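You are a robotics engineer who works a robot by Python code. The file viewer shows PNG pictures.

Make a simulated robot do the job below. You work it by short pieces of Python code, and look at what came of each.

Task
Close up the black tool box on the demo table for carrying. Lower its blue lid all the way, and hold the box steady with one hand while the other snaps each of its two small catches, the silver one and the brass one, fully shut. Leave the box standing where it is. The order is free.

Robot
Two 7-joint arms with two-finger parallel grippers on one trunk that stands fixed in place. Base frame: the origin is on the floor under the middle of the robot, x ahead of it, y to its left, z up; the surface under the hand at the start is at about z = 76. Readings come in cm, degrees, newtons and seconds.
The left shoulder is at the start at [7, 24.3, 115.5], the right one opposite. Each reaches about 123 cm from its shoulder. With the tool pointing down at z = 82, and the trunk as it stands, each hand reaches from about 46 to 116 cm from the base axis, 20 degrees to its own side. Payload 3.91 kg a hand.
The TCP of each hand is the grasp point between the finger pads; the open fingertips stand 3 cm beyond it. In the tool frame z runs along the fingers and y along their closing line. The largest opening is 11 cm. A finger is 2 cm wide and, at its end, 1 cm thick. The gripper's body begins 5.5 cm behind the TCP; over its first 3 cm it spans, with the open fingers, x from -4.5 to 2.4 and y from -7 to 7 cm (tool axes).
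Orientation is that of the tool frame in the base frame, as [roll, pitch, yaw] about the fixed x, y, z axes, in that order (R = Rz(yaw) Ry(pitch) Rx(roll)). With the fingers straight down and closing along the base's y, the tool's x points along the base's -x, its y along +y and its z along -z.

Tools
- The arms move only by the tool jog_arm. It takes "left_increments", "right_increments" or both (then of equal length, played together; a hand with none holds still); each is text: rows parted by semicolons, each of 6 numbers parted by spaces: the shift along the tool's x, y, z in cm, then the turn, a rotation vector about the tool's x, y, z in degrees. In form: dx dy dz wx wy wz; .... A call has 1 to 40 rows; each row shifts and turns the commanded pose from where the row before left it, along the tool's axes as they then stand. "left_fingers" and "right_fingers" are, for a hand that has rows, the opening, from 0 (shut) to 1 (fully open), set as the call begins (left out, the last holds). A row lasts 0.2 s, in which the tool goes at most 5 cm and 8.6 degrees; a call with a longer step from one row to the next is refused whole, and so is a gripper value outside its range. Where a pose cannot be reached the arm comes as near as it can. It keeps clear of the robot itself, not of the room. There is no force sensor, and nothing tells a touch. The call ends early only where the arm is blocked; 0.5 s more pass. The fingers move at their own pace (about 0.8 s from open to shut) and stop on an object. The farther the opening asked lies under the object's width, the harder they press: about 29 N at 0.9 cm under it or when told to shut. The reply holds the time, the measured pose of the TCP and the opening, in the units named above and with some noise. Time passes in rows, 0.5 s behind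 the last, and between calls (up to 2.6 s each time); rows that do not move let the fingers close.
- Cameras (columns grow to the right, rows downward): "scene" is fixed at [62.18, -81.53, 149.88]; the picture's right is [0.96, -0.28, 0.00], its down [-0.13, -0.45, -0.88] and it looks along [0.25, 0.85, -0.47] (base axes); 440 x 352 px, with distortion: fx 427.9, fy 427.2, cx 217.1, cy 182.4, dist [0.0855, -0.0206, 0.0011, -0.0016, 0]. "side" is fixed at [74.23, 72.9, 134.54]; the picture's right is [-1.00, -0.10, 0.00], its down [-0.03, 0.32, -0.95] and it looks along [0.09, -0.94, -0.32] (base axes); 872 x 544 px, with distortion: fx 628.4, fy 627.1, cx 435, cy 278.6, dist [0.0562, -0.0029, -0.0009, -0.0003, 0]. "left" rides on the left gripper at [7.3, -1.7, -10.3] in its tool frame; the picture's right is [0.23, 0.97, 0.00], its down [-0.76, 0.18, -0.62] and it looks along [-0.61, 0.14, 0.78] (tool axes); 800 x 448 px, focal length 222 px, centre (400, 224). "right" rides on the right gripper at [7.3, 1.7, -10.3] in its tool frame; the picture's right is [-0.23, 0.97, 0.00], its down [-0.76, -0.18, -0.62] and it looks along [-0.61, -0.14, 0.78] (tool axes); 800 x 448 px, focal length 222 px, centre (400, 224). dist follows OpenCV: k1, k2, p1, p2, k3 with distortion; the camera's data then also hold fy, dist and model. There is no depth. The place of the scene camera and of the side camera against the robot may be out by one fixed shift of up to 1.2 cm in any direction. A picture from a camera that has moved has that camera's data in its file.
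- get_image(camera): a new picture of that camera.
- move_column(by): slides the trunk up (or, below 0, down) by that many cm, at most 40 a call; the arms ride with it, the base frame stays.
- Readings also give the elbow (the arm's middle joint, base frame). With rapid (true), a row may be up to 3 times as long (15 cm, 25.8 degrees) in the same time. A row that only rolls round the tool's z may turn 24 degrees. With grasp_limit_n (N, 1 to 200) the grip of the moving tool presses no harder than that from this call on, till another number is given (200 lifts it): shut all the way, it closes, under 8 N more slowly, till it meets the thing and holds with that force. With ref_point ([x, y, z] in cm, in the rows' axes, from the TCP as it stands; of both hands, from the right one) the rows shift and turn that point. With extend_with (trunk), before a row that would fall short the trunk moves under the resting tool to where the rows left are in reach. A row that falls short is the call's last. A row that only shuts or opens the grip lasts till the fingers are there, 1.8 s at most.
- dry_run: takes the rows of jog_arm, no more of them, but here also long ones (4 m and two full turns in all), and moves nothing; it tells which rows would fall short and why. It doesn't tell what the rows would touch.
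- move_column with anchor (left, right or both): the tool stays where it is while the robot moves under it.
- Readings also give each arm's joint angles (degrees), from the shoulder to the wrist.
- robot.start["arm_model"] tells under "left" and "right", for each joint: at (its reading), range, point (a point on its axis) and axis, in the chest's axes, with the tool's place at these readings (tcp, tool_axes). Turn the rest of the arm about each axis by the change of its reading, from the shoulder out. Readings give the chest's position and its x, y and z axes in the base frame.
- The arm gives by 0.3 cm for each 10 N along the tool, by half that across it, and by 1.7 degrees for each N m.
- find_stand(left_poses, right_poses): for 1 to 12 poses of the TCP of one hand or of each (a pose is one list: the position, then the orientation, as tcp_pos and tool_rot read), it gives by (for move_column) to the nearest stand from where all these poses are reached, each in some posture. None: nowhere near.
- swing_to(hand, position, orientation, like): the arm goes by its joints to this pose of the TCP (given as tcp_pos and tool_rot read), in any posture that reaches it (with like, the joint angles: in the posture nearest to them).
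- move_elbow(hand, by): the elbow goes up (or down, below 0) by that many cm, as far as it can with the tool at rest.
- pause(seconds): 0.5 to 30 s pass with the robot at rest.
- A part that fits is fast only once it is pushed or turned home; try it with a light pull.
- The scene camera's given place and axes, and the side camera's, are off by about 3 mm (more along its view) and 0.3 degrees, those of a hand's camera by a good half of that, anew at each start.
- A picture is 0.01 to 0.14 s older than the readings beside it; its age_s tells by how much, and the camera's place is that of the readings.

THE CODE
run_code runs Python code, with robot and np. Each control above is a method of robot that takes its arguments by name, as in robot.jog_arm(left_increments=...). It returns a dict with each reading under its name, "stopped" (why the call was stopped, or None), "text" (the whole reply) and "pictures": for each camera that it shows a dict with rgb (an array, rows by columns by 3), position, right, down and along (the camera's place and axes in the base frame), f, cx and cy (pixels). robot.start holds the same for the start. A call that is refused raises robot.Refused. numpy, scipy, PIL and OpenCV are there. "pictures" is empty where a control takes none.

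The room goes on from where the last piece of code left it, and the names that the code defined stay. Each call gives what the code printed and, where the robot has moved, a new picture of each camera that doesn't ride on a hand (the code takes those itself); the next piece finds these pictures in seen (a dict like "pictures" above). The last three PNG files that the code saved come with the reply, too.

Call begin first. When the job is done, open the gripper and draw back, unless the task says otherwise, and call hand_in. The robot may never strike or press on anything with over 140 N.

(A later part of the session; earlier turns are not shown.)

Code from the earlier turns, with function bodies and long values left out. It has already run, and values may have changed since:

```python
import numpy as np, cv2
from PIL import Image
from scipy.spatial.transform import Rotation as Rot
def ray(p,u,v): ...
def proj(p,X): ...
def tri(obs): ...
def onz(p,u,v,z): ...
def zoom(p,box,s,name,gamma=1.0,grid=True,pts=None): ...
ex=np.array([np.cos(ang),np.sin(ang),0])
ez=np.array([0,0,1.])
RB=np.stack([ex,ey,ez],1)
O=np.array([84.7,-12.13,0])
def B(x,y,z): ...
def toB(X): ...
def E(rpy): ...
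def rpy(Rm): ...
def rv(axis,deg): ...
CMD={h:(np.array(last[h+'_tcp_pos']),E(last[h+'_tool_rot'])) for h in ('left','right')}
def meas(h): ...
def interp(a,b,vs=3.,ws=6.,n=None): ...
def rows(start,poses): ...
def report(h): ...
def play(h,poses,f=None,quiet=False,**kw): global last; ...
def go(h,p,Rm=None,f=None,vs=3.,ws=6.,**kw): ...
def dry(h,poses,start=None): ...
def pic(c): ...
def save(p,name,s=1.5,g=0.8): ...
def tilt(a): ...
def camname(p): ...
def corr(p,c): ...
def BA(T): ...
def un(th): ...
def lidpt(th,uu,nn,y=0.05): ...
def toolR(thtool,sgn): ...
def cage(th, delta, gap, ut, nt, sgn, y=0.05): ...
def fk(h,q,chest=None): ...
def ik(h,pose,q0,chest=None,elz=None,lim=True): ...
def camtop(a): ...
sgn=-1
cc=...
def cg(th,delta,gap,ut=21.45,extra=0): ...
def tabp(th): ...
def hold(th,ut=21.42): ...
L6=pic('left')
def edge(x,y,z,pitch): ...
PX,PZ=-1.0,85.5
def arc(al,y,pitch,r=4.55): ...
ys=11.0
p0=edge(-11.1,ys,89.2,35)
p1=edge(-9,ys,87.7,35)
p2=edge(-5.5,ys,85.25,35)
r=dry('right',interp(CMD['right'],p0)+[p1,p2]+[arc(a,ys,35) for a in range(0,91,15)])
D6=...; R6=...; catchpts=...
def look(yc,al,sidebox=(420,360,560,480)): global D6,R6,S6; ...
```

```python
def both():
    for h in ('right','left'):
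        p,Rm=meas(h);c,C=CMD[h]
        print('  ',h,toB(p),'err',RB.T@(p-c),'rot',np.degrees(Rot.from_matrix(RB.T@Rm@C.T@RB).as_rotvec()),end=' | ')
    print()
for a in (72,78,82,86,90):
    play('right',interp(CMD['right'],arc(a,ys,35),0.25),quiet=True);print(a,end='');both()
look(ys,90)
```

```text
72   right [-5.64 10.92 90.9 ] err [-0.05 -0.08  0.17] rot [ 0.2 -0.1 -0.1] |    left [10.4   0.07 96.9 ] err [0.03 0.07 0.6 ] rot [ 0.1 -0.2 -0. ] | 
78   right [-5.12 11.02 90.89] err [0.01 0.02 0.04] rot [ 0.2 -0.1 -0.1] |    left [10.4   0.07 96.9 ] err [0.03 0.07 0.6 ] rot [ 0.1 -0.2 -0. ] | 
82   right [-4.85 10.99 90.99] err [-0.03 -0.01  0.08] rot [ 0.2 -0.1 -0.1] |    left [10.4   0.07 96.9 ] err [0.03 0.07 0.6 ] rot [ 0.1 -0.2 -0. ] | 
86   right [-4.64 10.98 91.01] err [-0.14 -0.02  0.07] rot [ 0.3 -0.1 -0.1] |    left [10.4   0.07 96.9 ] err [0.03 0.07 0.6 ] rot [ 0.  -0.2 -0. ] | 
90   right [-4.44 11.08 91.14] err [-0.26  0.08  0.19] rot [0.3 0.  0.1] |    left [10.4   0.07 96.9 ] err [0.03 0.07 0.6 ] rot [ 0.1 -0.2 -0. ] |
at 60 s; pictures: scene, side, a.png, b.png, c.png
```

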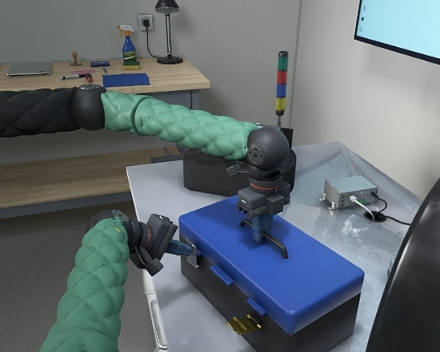

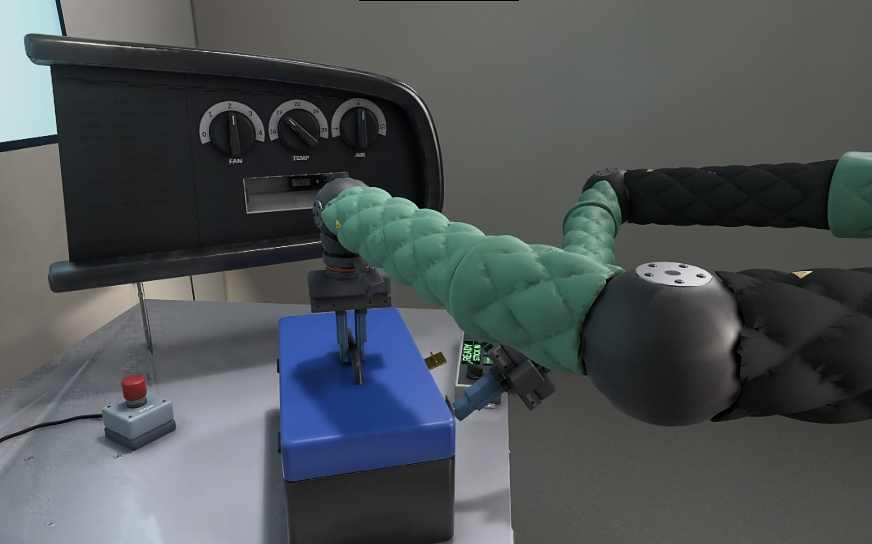

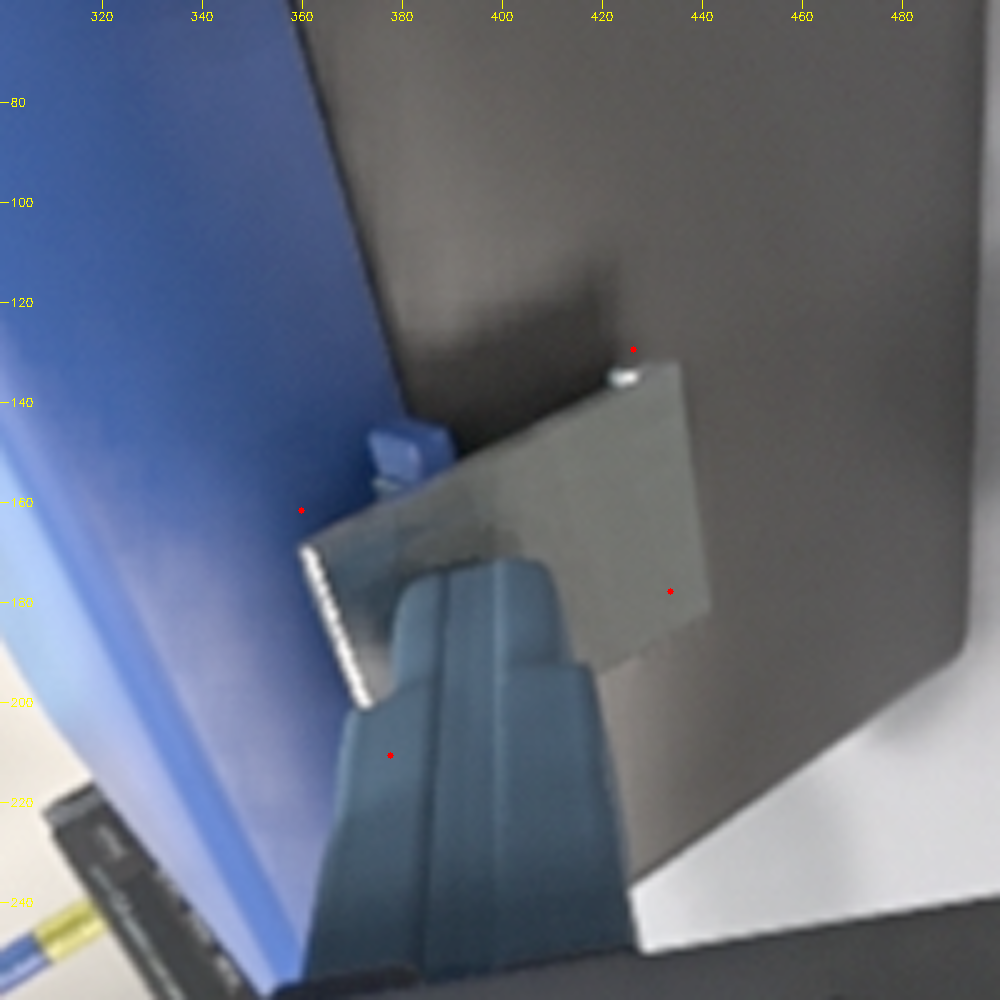

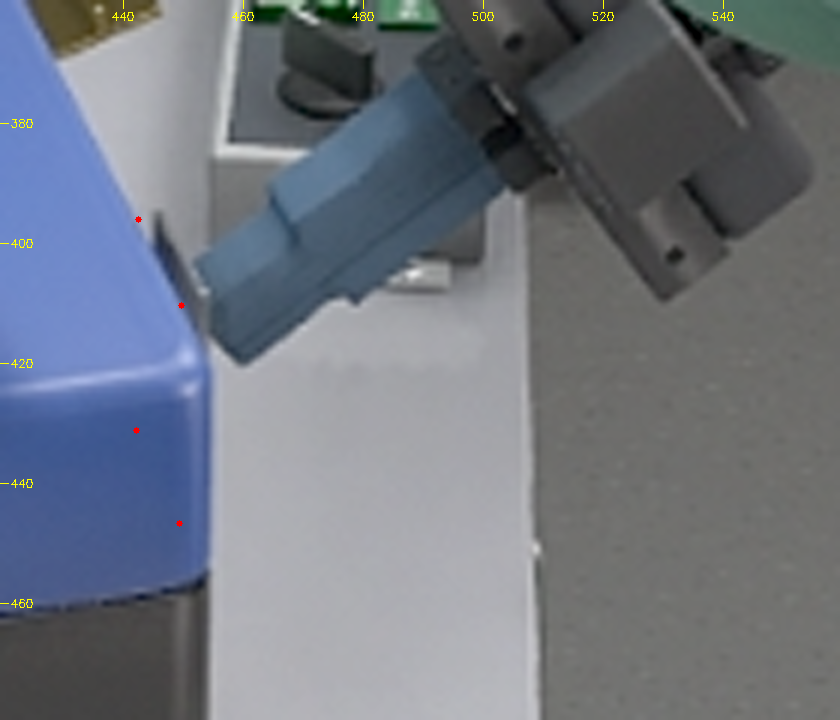

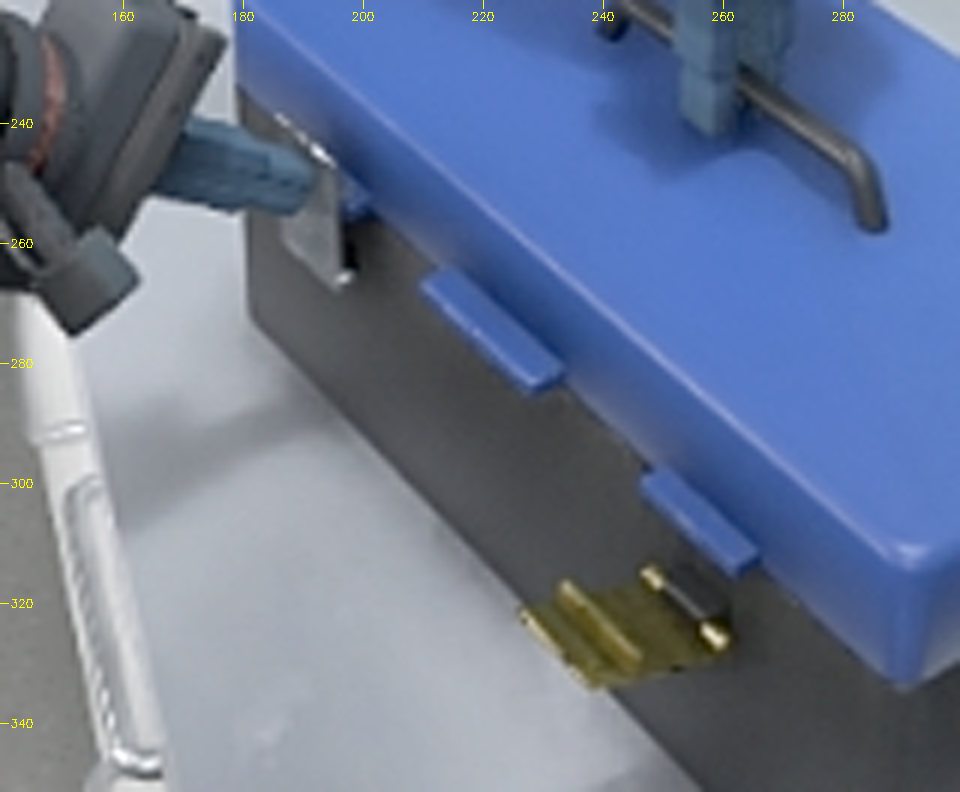

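```python
for i in range(3):
    go('right',CMD['right'][0]+0.15*ex,vs=0.1,quiet=True);both()
look(ys,90)
```

```text
right [-4.42 11.04 91.06] err [-0.39  0.04  0.11] rot [ 0.3  0.2 -0.1] |    left [10.46  0.08 96.9 ] err [0.09 0.08 0.6 ] rot [ 0.2 -0.3 -0.1] | 
   right [-4.23 11.05 91.02] err [-0.35  0.05  0.07] rot [ 0.3  0.2 -0.1] |    left [10.33 -0.03 96.86] err [-0.04 -0.03  0.56] rot [ 0.3 -0.4 -0.3] | 
   right [-4.24 11.06 91.03] err [-0.51  0.06  0.08] rot [0.4 0.2 0. ] |    left [10.37 -0.03 96.86] err [-0.   -0.03  0.56] rot [ 0.3 -0.4 -0.3] |
at 62 s; pictures: scene, side, a.png, b.png, c.png
```

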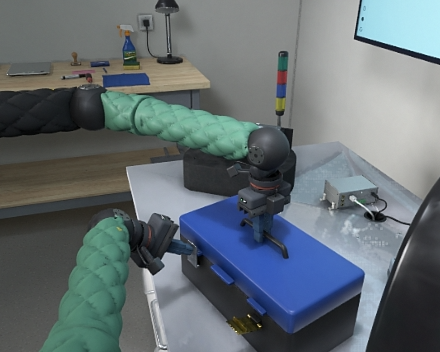

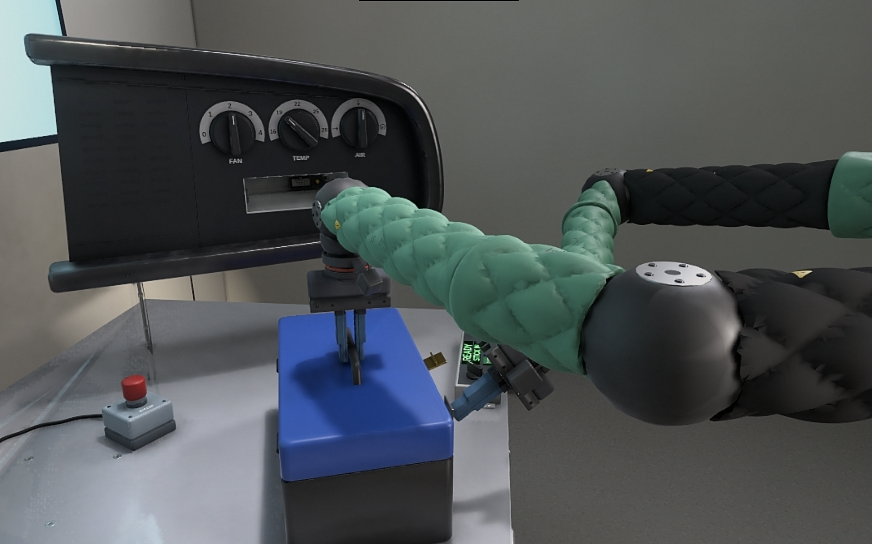

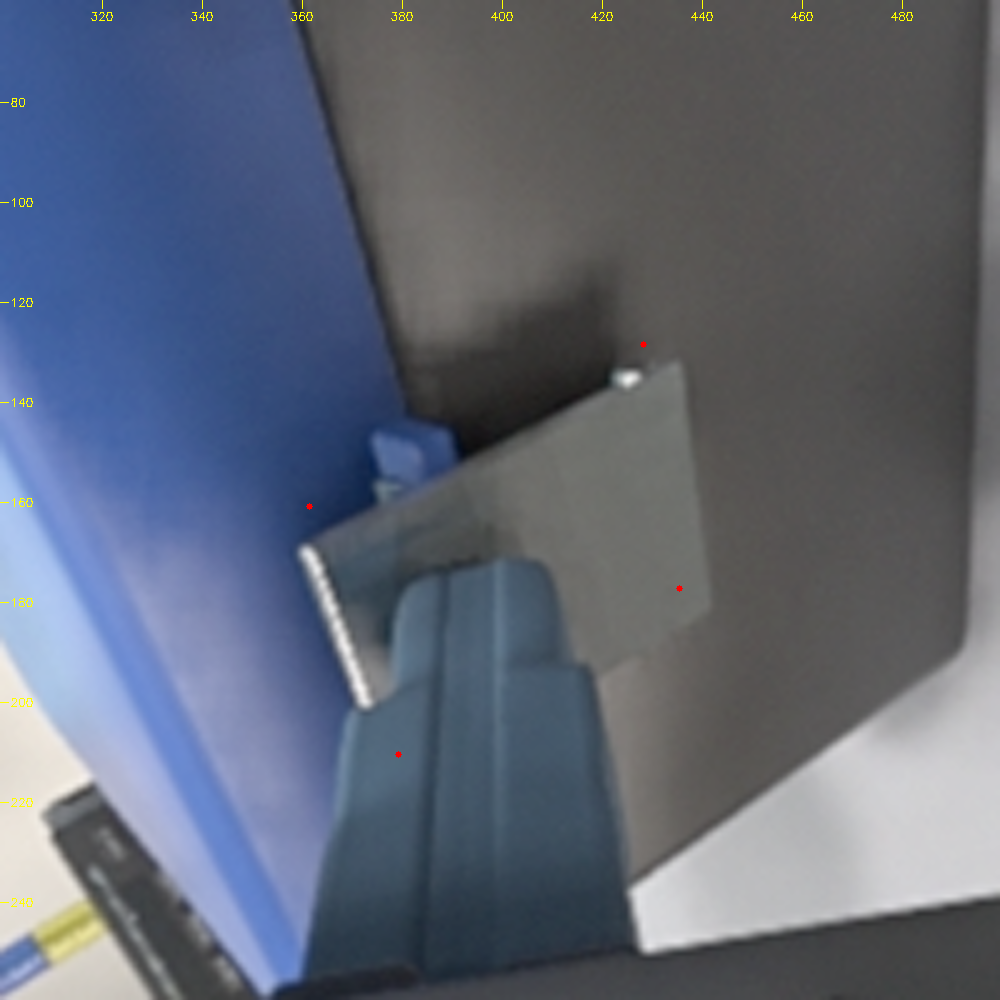

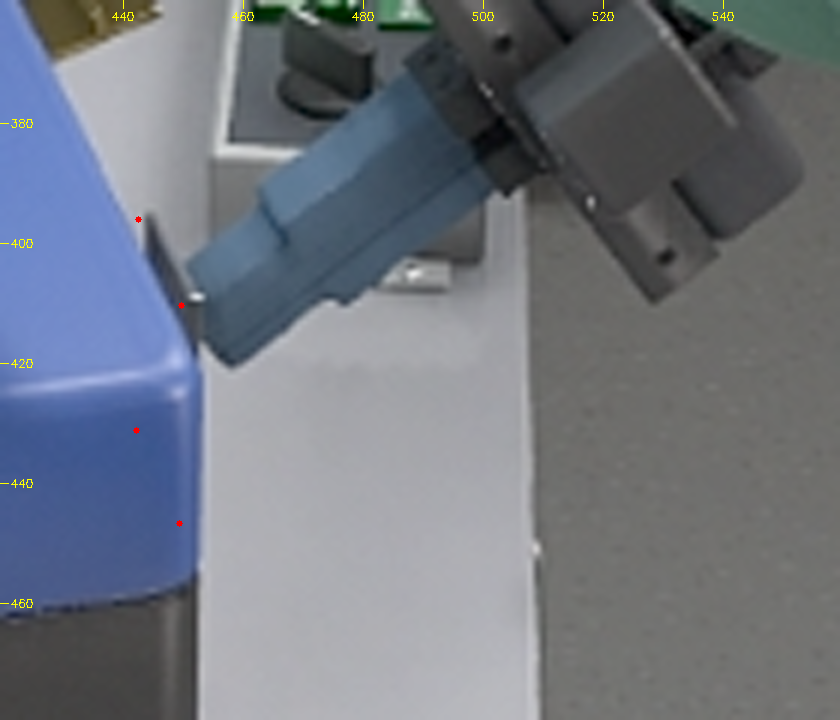

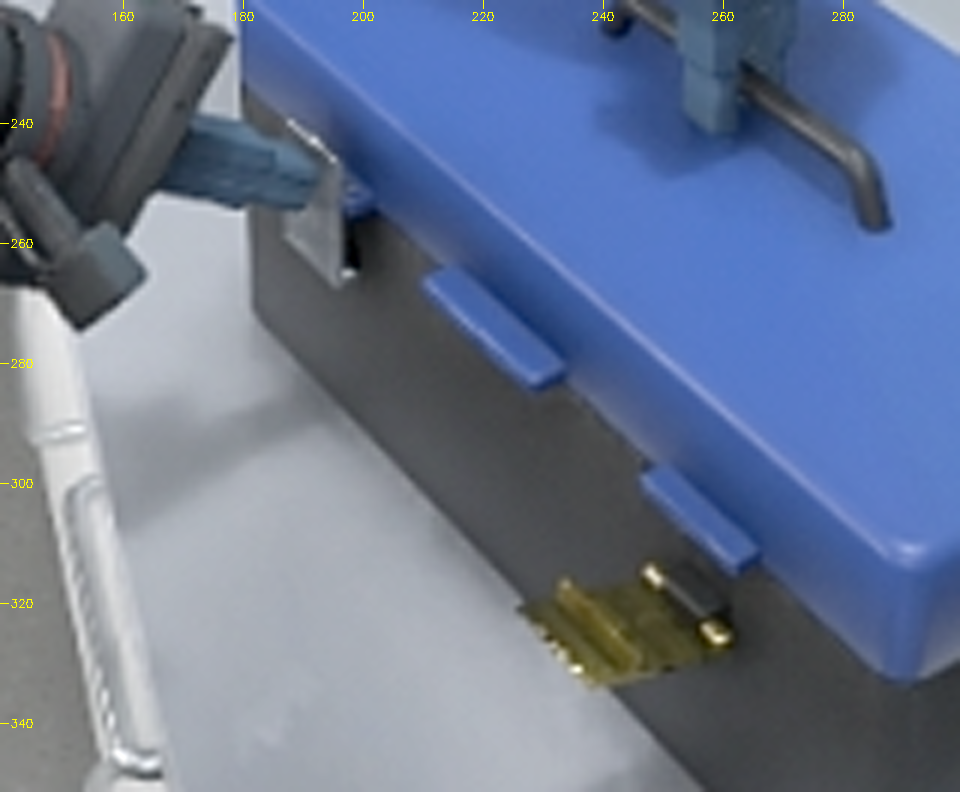

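```python
Rp=R6
def ony(p,u,v,y):
    o,d=ray(p,u,v);ob=RB.T@(o-O);db=RB.T@d;return ob+db*(y-ob[1])/db[1]
c=cc(Rp,'right')
for u,v,y in [(435.5,131.7,9.07),(360,168.5,9.07),(441.7,181,12.96),(373.5,201.5,12.96)]: print(ony(c,u,v,y))
go('right',CMD['right'][0]-1.0*ex,vs=0.3,quiet=True);both()
go('right',CMD['right'][0]-2.0*ex+1*ez,vs=0.8,quiet=True);both()
Ra=pic('right');Ra['name']='right';Da=pic('side');Sa=pic('scene')
zoom(cc(Ra,'right'),(330,90,470,230),7,'a.png',0.7)
zoom(cc(Da,'side'),(420,370,490,470),9,'b.png',0.7)
zoom(cc(Sa,'scene'),(170,225,220,280),14,'c.png',0.7)
```

```text
[-2.04  9.07 85.75]
[-1.94  9.07 91.63]
[-1.89 12.96 85.64]
[ 0.47 12.96 90.71]
   right [-4.64 10.97 90.95] err [ 0.09 -0.03 -0.  ] rot [ 0.2 -0.1 -0. ] |    left [10.37 -0.03 96.86] err [-0.   -0.03  0.56] rot [ 0.2 -0.4 -0.3] | 
   right [-6.7  10.98 92.14] err [ 0.03 -0.02  0.19] rot [ 0.2 -0.1 -0. ] |    left [10.37 -0.03 96.85] err [-0.   -0.03  0.55] rot [ 0.2 -0.4 -0.3] |
at 64 s; pictures: scene, side, a.png, b.png, c.png
```

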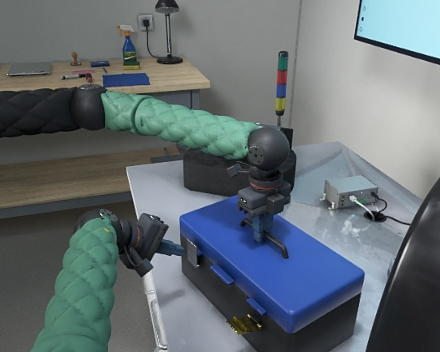

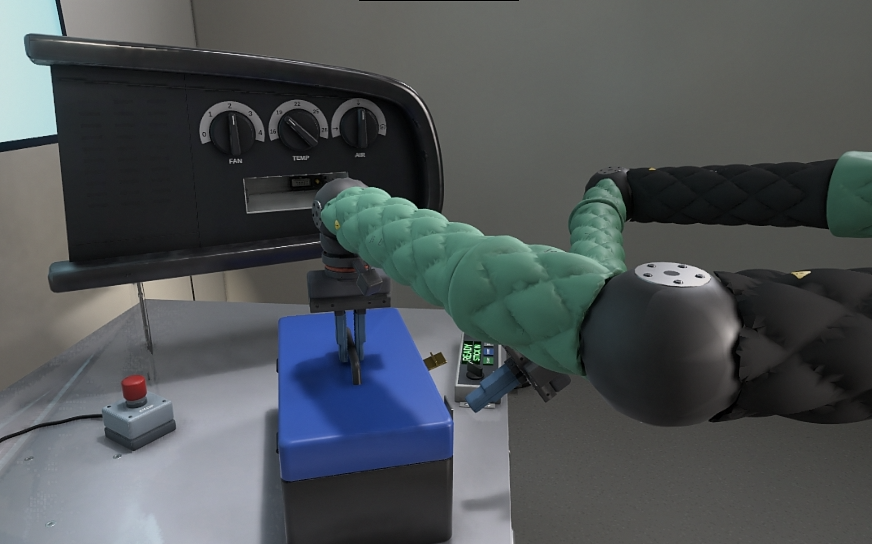

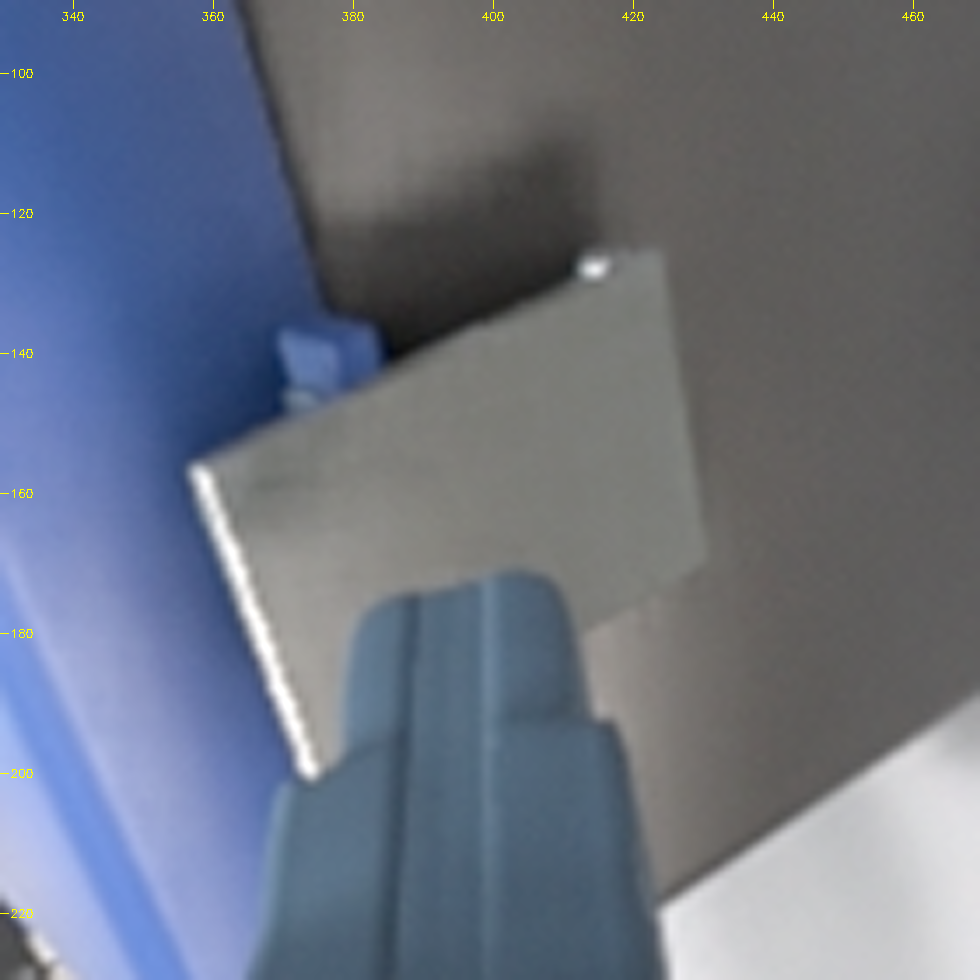

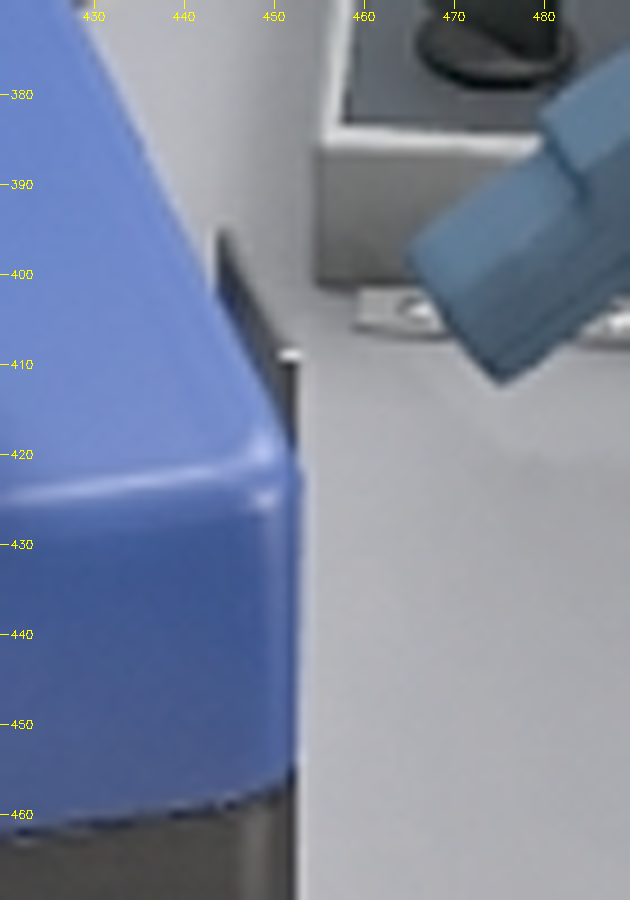

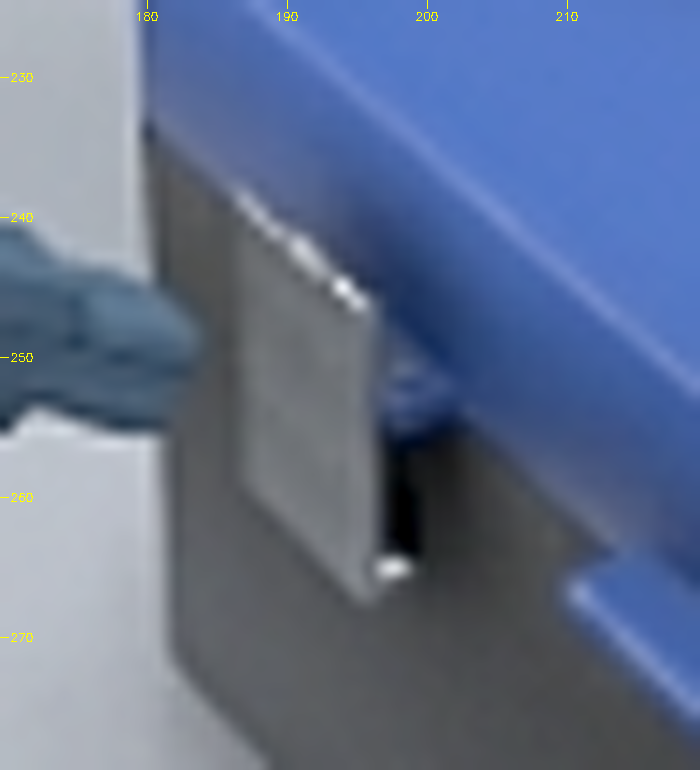

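```python
yb=-11.45
a0=edge(-10.5,ys,91.5,35);a1=edge(-10.8,yb,91,40);a2=edge(-9.3,yb,88.3,40);a3=edge(-5.5,yb,85.1,40)
path=interp(CMD['right'],a0,1.5)+interp(a0,a1,2.5)+interp(a1,a2,1)
r=dry('right',path+[a3]+[arc(a,yb,40) for a in range(0,91,15)])
if 'every' in r['text']:
    play('right',path);both()
    look(yb,14.2,(400,310,540,420))
```

```text
every row is in reach
right t 67.9 tcp [ 76.95 -26.97  89.51] inB [-12.2  -11.47  89.51] err(B) [ 0.04 -0.02  0.05] rot err [-0.1  0.1  0.1] w 0.0 
   q [87.1, 64.2, -101.5, 122.2, 37.2, -45.3, -28.2] elbow [33.44, -71.44, 112.72] chest z 114.8 stopped None
   right [-12.2  -11.47  89.51] err [ 0.04 -0.02  0.05] rot [-0.1  0.1  0.1] |    left [10.36 -0.03 96.85] err [-0.01 -0.03  0.55] rot [ 0.2 -0.4 -0.3] |
at 68 s; pictures: scene, side, a.png, b.png, c.png
```

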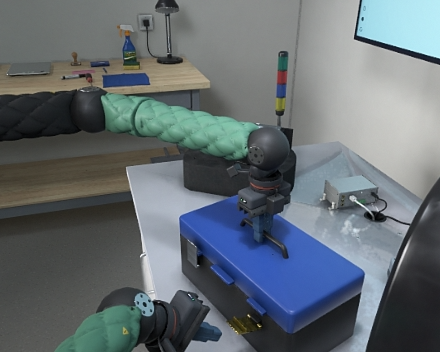

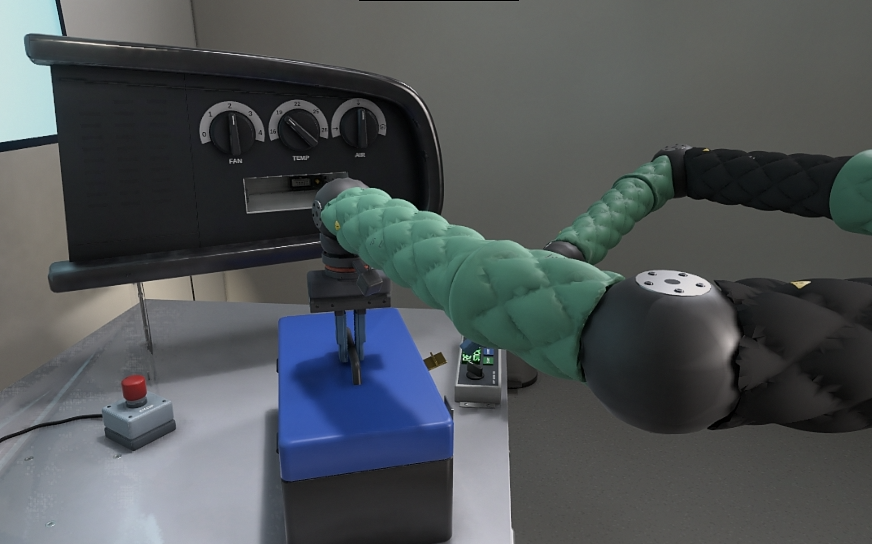

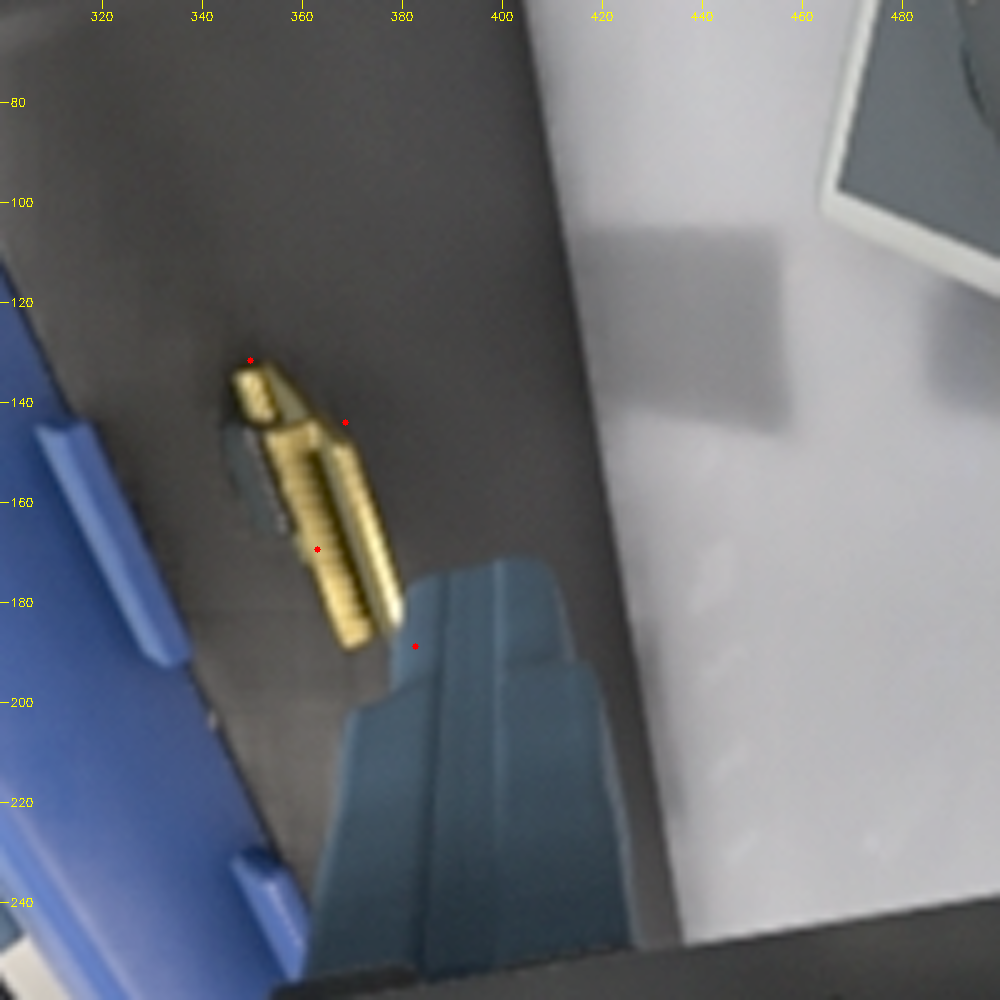

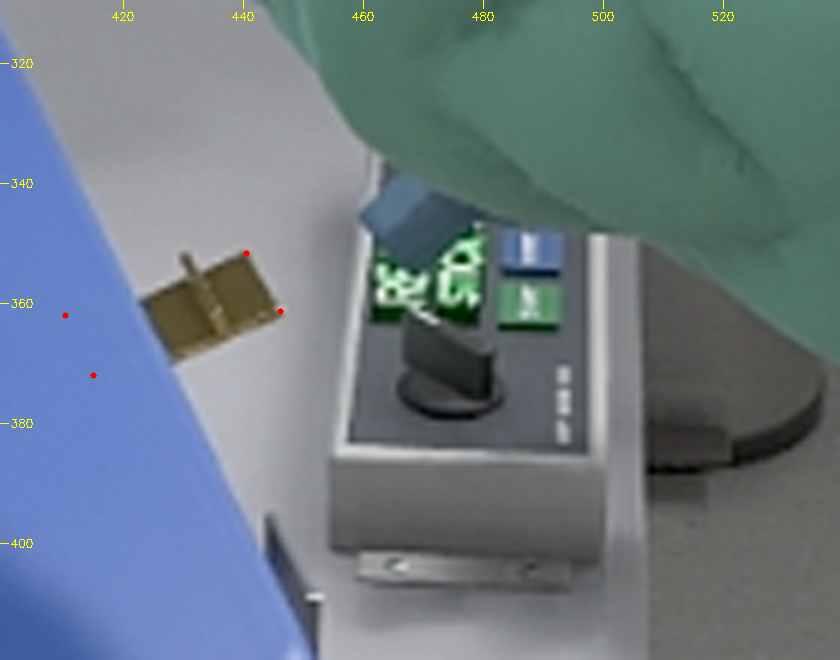

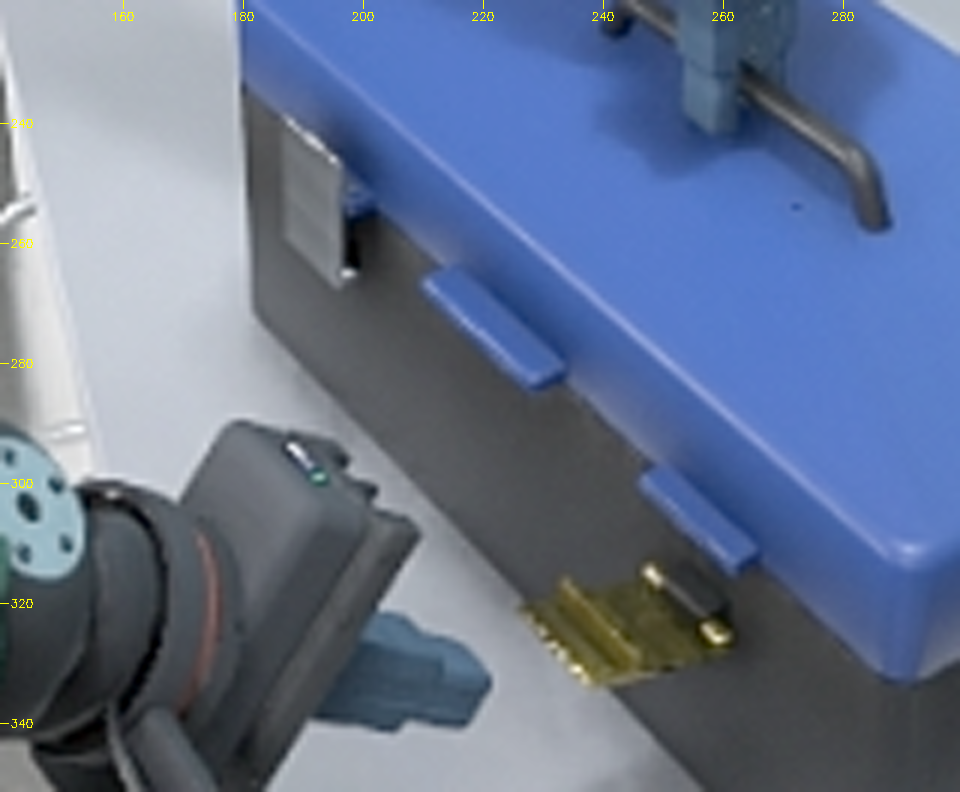

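```python
play('right',interp(CMD['right'],a3,0.8),quiet=True);both()
play('right',[arc(a,yb,40) for a in np.arange(0,71,5)],quiet=True);both()
seq=[]
for a in (75,79,82,84,86,88,90,92):
    play('right',interp(CMD['right'],arc(a,yb,40),0.25),quiet=True);print(a,end='');both()
    seq.append(pic('right'))
im=np.concatenate([np.concatenate([cv2.resize(p['rgb'][110:210,345:445],None,fx=3,fy=3,interpolation=cv2.INTER_CUBIC) for p in seq[i:i+4]],1) for i in (0,4)],0)
look(yb,90,(400,310,540,420))
Image.fromarray(im).save('d.png')
```

```text
right [ -8.51 -11.4   86.22] err [-0.07  0.05 -0.04] rot [-0.2  0.1  0.2] |    left [10.36 -0.03 96.85] err [-0.01 -0.03  0.55] rot [ 0.2 -0.4 -0.3] | 
   right [ -5.66 -11.47  91.09] err [-0.01 -0.02  0.15] rot [-0.1  0.1  0.1] |    left [10.36 -0.03 96.85] err [-0.01 -0.03  0.55] rot [ 0.2 -0.4 -0.3] | 
75   right [ -5.22 -11.45  91.12] err [ 0.05 -0.    0.06] rot [-0.1  0.1  0.1] |    left [10.36 -0.03 96.85] err [-0.01 -0.03  0.55] rot [ 0.2 -0.4 -0.3] | 
79   right [ -4.97 -11.37  91.07] err [-0.02  0.08 -0.06] rot [-0.1  0.1  0.1] |    left [10.35 -0.02 96.85] err [-0.02 -0.02  0.55] rot [ 0.2 -0.4 -0.3] | 
82   right [ -4.64 -11.43  91.24] err [0.09 0.02 0.07] rot [-0.1  0.1  0.1] |    left [10.35 -0.02 96.85] err [-0.02 -0.02  0.55] rot [ 0.2 -0.4 -0.3] | 
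84   right [ -4.44 -11.48  91.32] err [ 0.12 -0.03  0.13] rot [-0.1  0.1  0.2] |    left [10.35 -0.02 96.85] err [-0.02 -0.02  0.55] rot [ 0.2 -0.4 -0.3] | 
86   right [ -4.47 -11.44  91.08] err [-0.06  0.01 -0.12] rot [-0.   0.1  0.1] |    left [10.35 -0.02 96.85] err [-0.02 -0.02  0.55] rot [ 0.2 -0.4 -0.3] | 
88   right [ -4.46 -11.44  91.09] err [-0.21  0.01 -0.12] rot [-0.2  0.2  0.1] |    left [10.35 -0.02 96.85] err [-0.02 -0.02  0.55] rot [ 0.2 -0.4 -0.3] | 
90   right [ -4.4  -11.41  91.25] err [-0.31  0.04  0.04] rot [-0.2  0.3  0.1] |    left [10.35 -0.02 96.85] err [-0.02 -0.02  0.55] rot [ 0.2 -0.4 -0.3] | 
92   right [ -4.23 -11.37  91.26] err [-0.29  0.08  0.05] rot [-0.   0.5  0.1] |    left [10.37 -0.01 96.85] err [ 0.   -0.01  0.55] rot [ 0.2 -0.4 -0.2] |
at 78 s; pictures: scene, side, b.png, c.png, d.png
```

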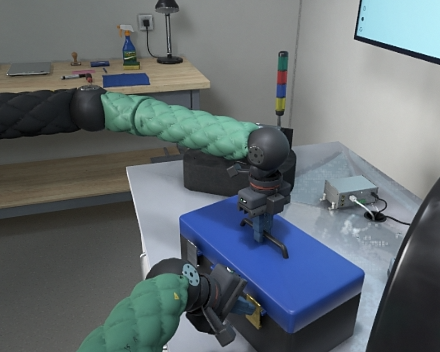

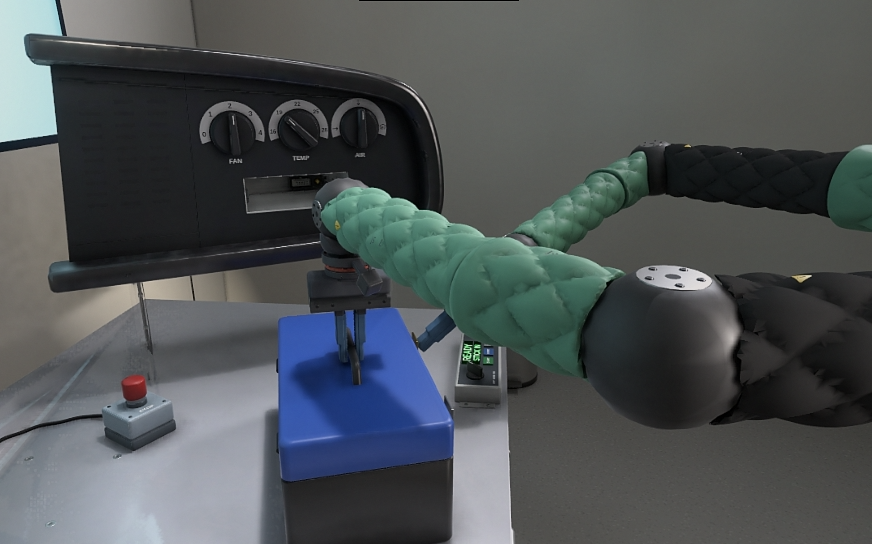

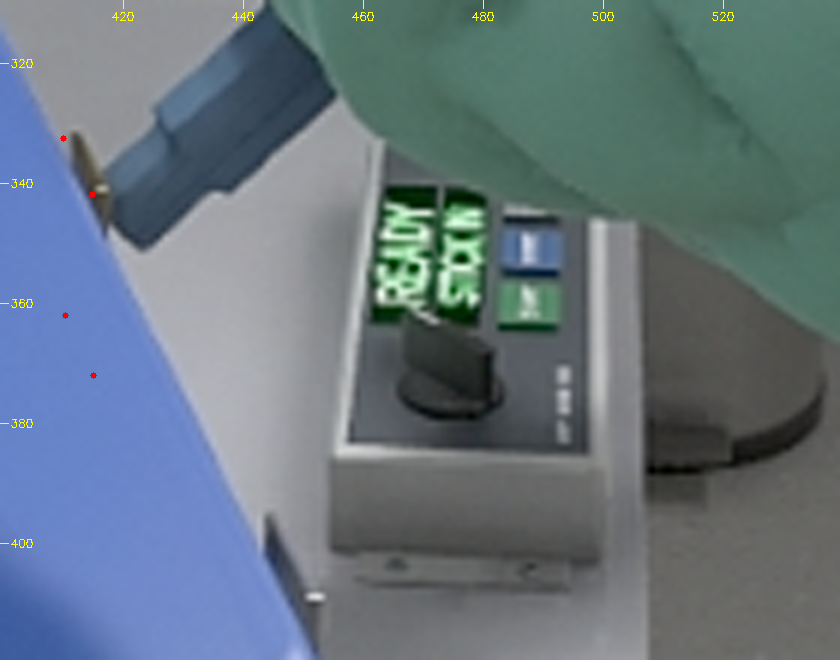

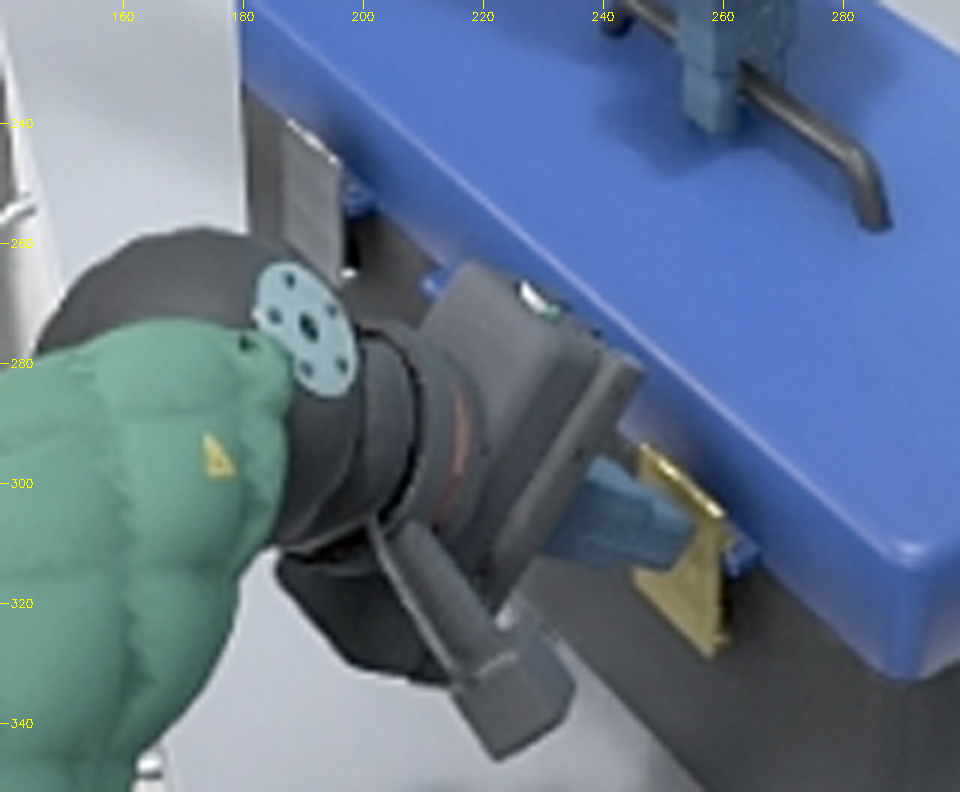

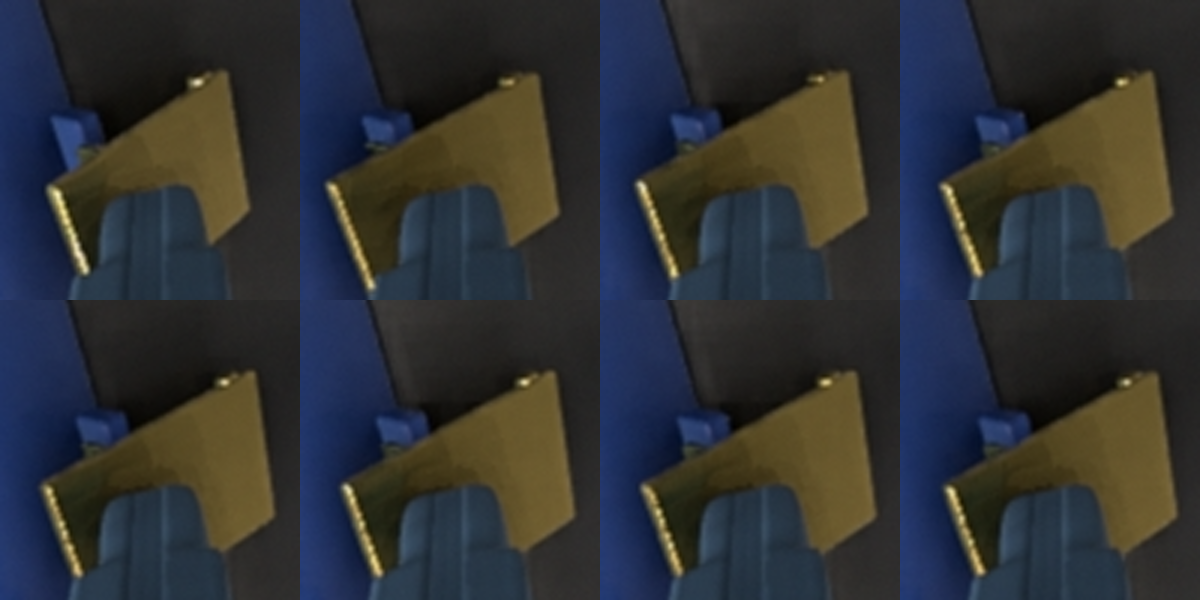

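```python
go('right',CMD['right'][0]-1.2*ex,vs=0.3,quiet=True);both()
go('right',CMD['right'][0]-2.5*ex+1.5*ez,vs=0.8,quiet=True);both()
Rb1=pic('right');Rb1['name']='right'
# view from the right side, nearly along the front wall
Rv=rv(ez,35)@toolR(45,sgn)
go('right',B(-8,-14,93),Rv,vs=1.5,ws=4)
Rb2=pic('right');Rb2['name']='right';Sb=pic('scene');Db=pic('side')
zoom(cc(Rb1,'right'),(330,90,470,230),7,'a.png',0.7)
save(Rb2,'b.png',1.6,0.7)
zoom(cc(Sb,'scene'),(170,225,300,352),8,'c.png',0.7)
```

```text
right [ -5.11 -11.5   91.22] err [ 0.03 -0.05  0.01] rot [-0.1 -0.   0.1] |    left [10.38 -0.02 96.85] err [ 0.01 -0.02  0.55] rot [ 0.2 -0.4 -0.2] | 
   right [ -7.64 -11.43  92.62] err [-0.01  0.02 -0.09] rot [-0.1 -0.   0.1] |    left [10.37 -0.01 96.84] err [ 0.   -0.01  0.54] rot [ 0.2 -0.4 -0.2] | 
right t 83.1 tcp [ 81.62 -27.83  92.84] inB [ -8.07 -13.81  92.84] err(B) [-0.07  0.19 -0.16] rot err [0.27 0.31 0.1 ] w 0.0 
   q [96.9, 61.7, -108.0, 107.0, 101.4, -33.4, -106.8] elbow [35.59, -70.18, 118.07] chest z 115.68 stopped None
at 83 s; pictures: scene, side, a.png, b.png, c.png
```

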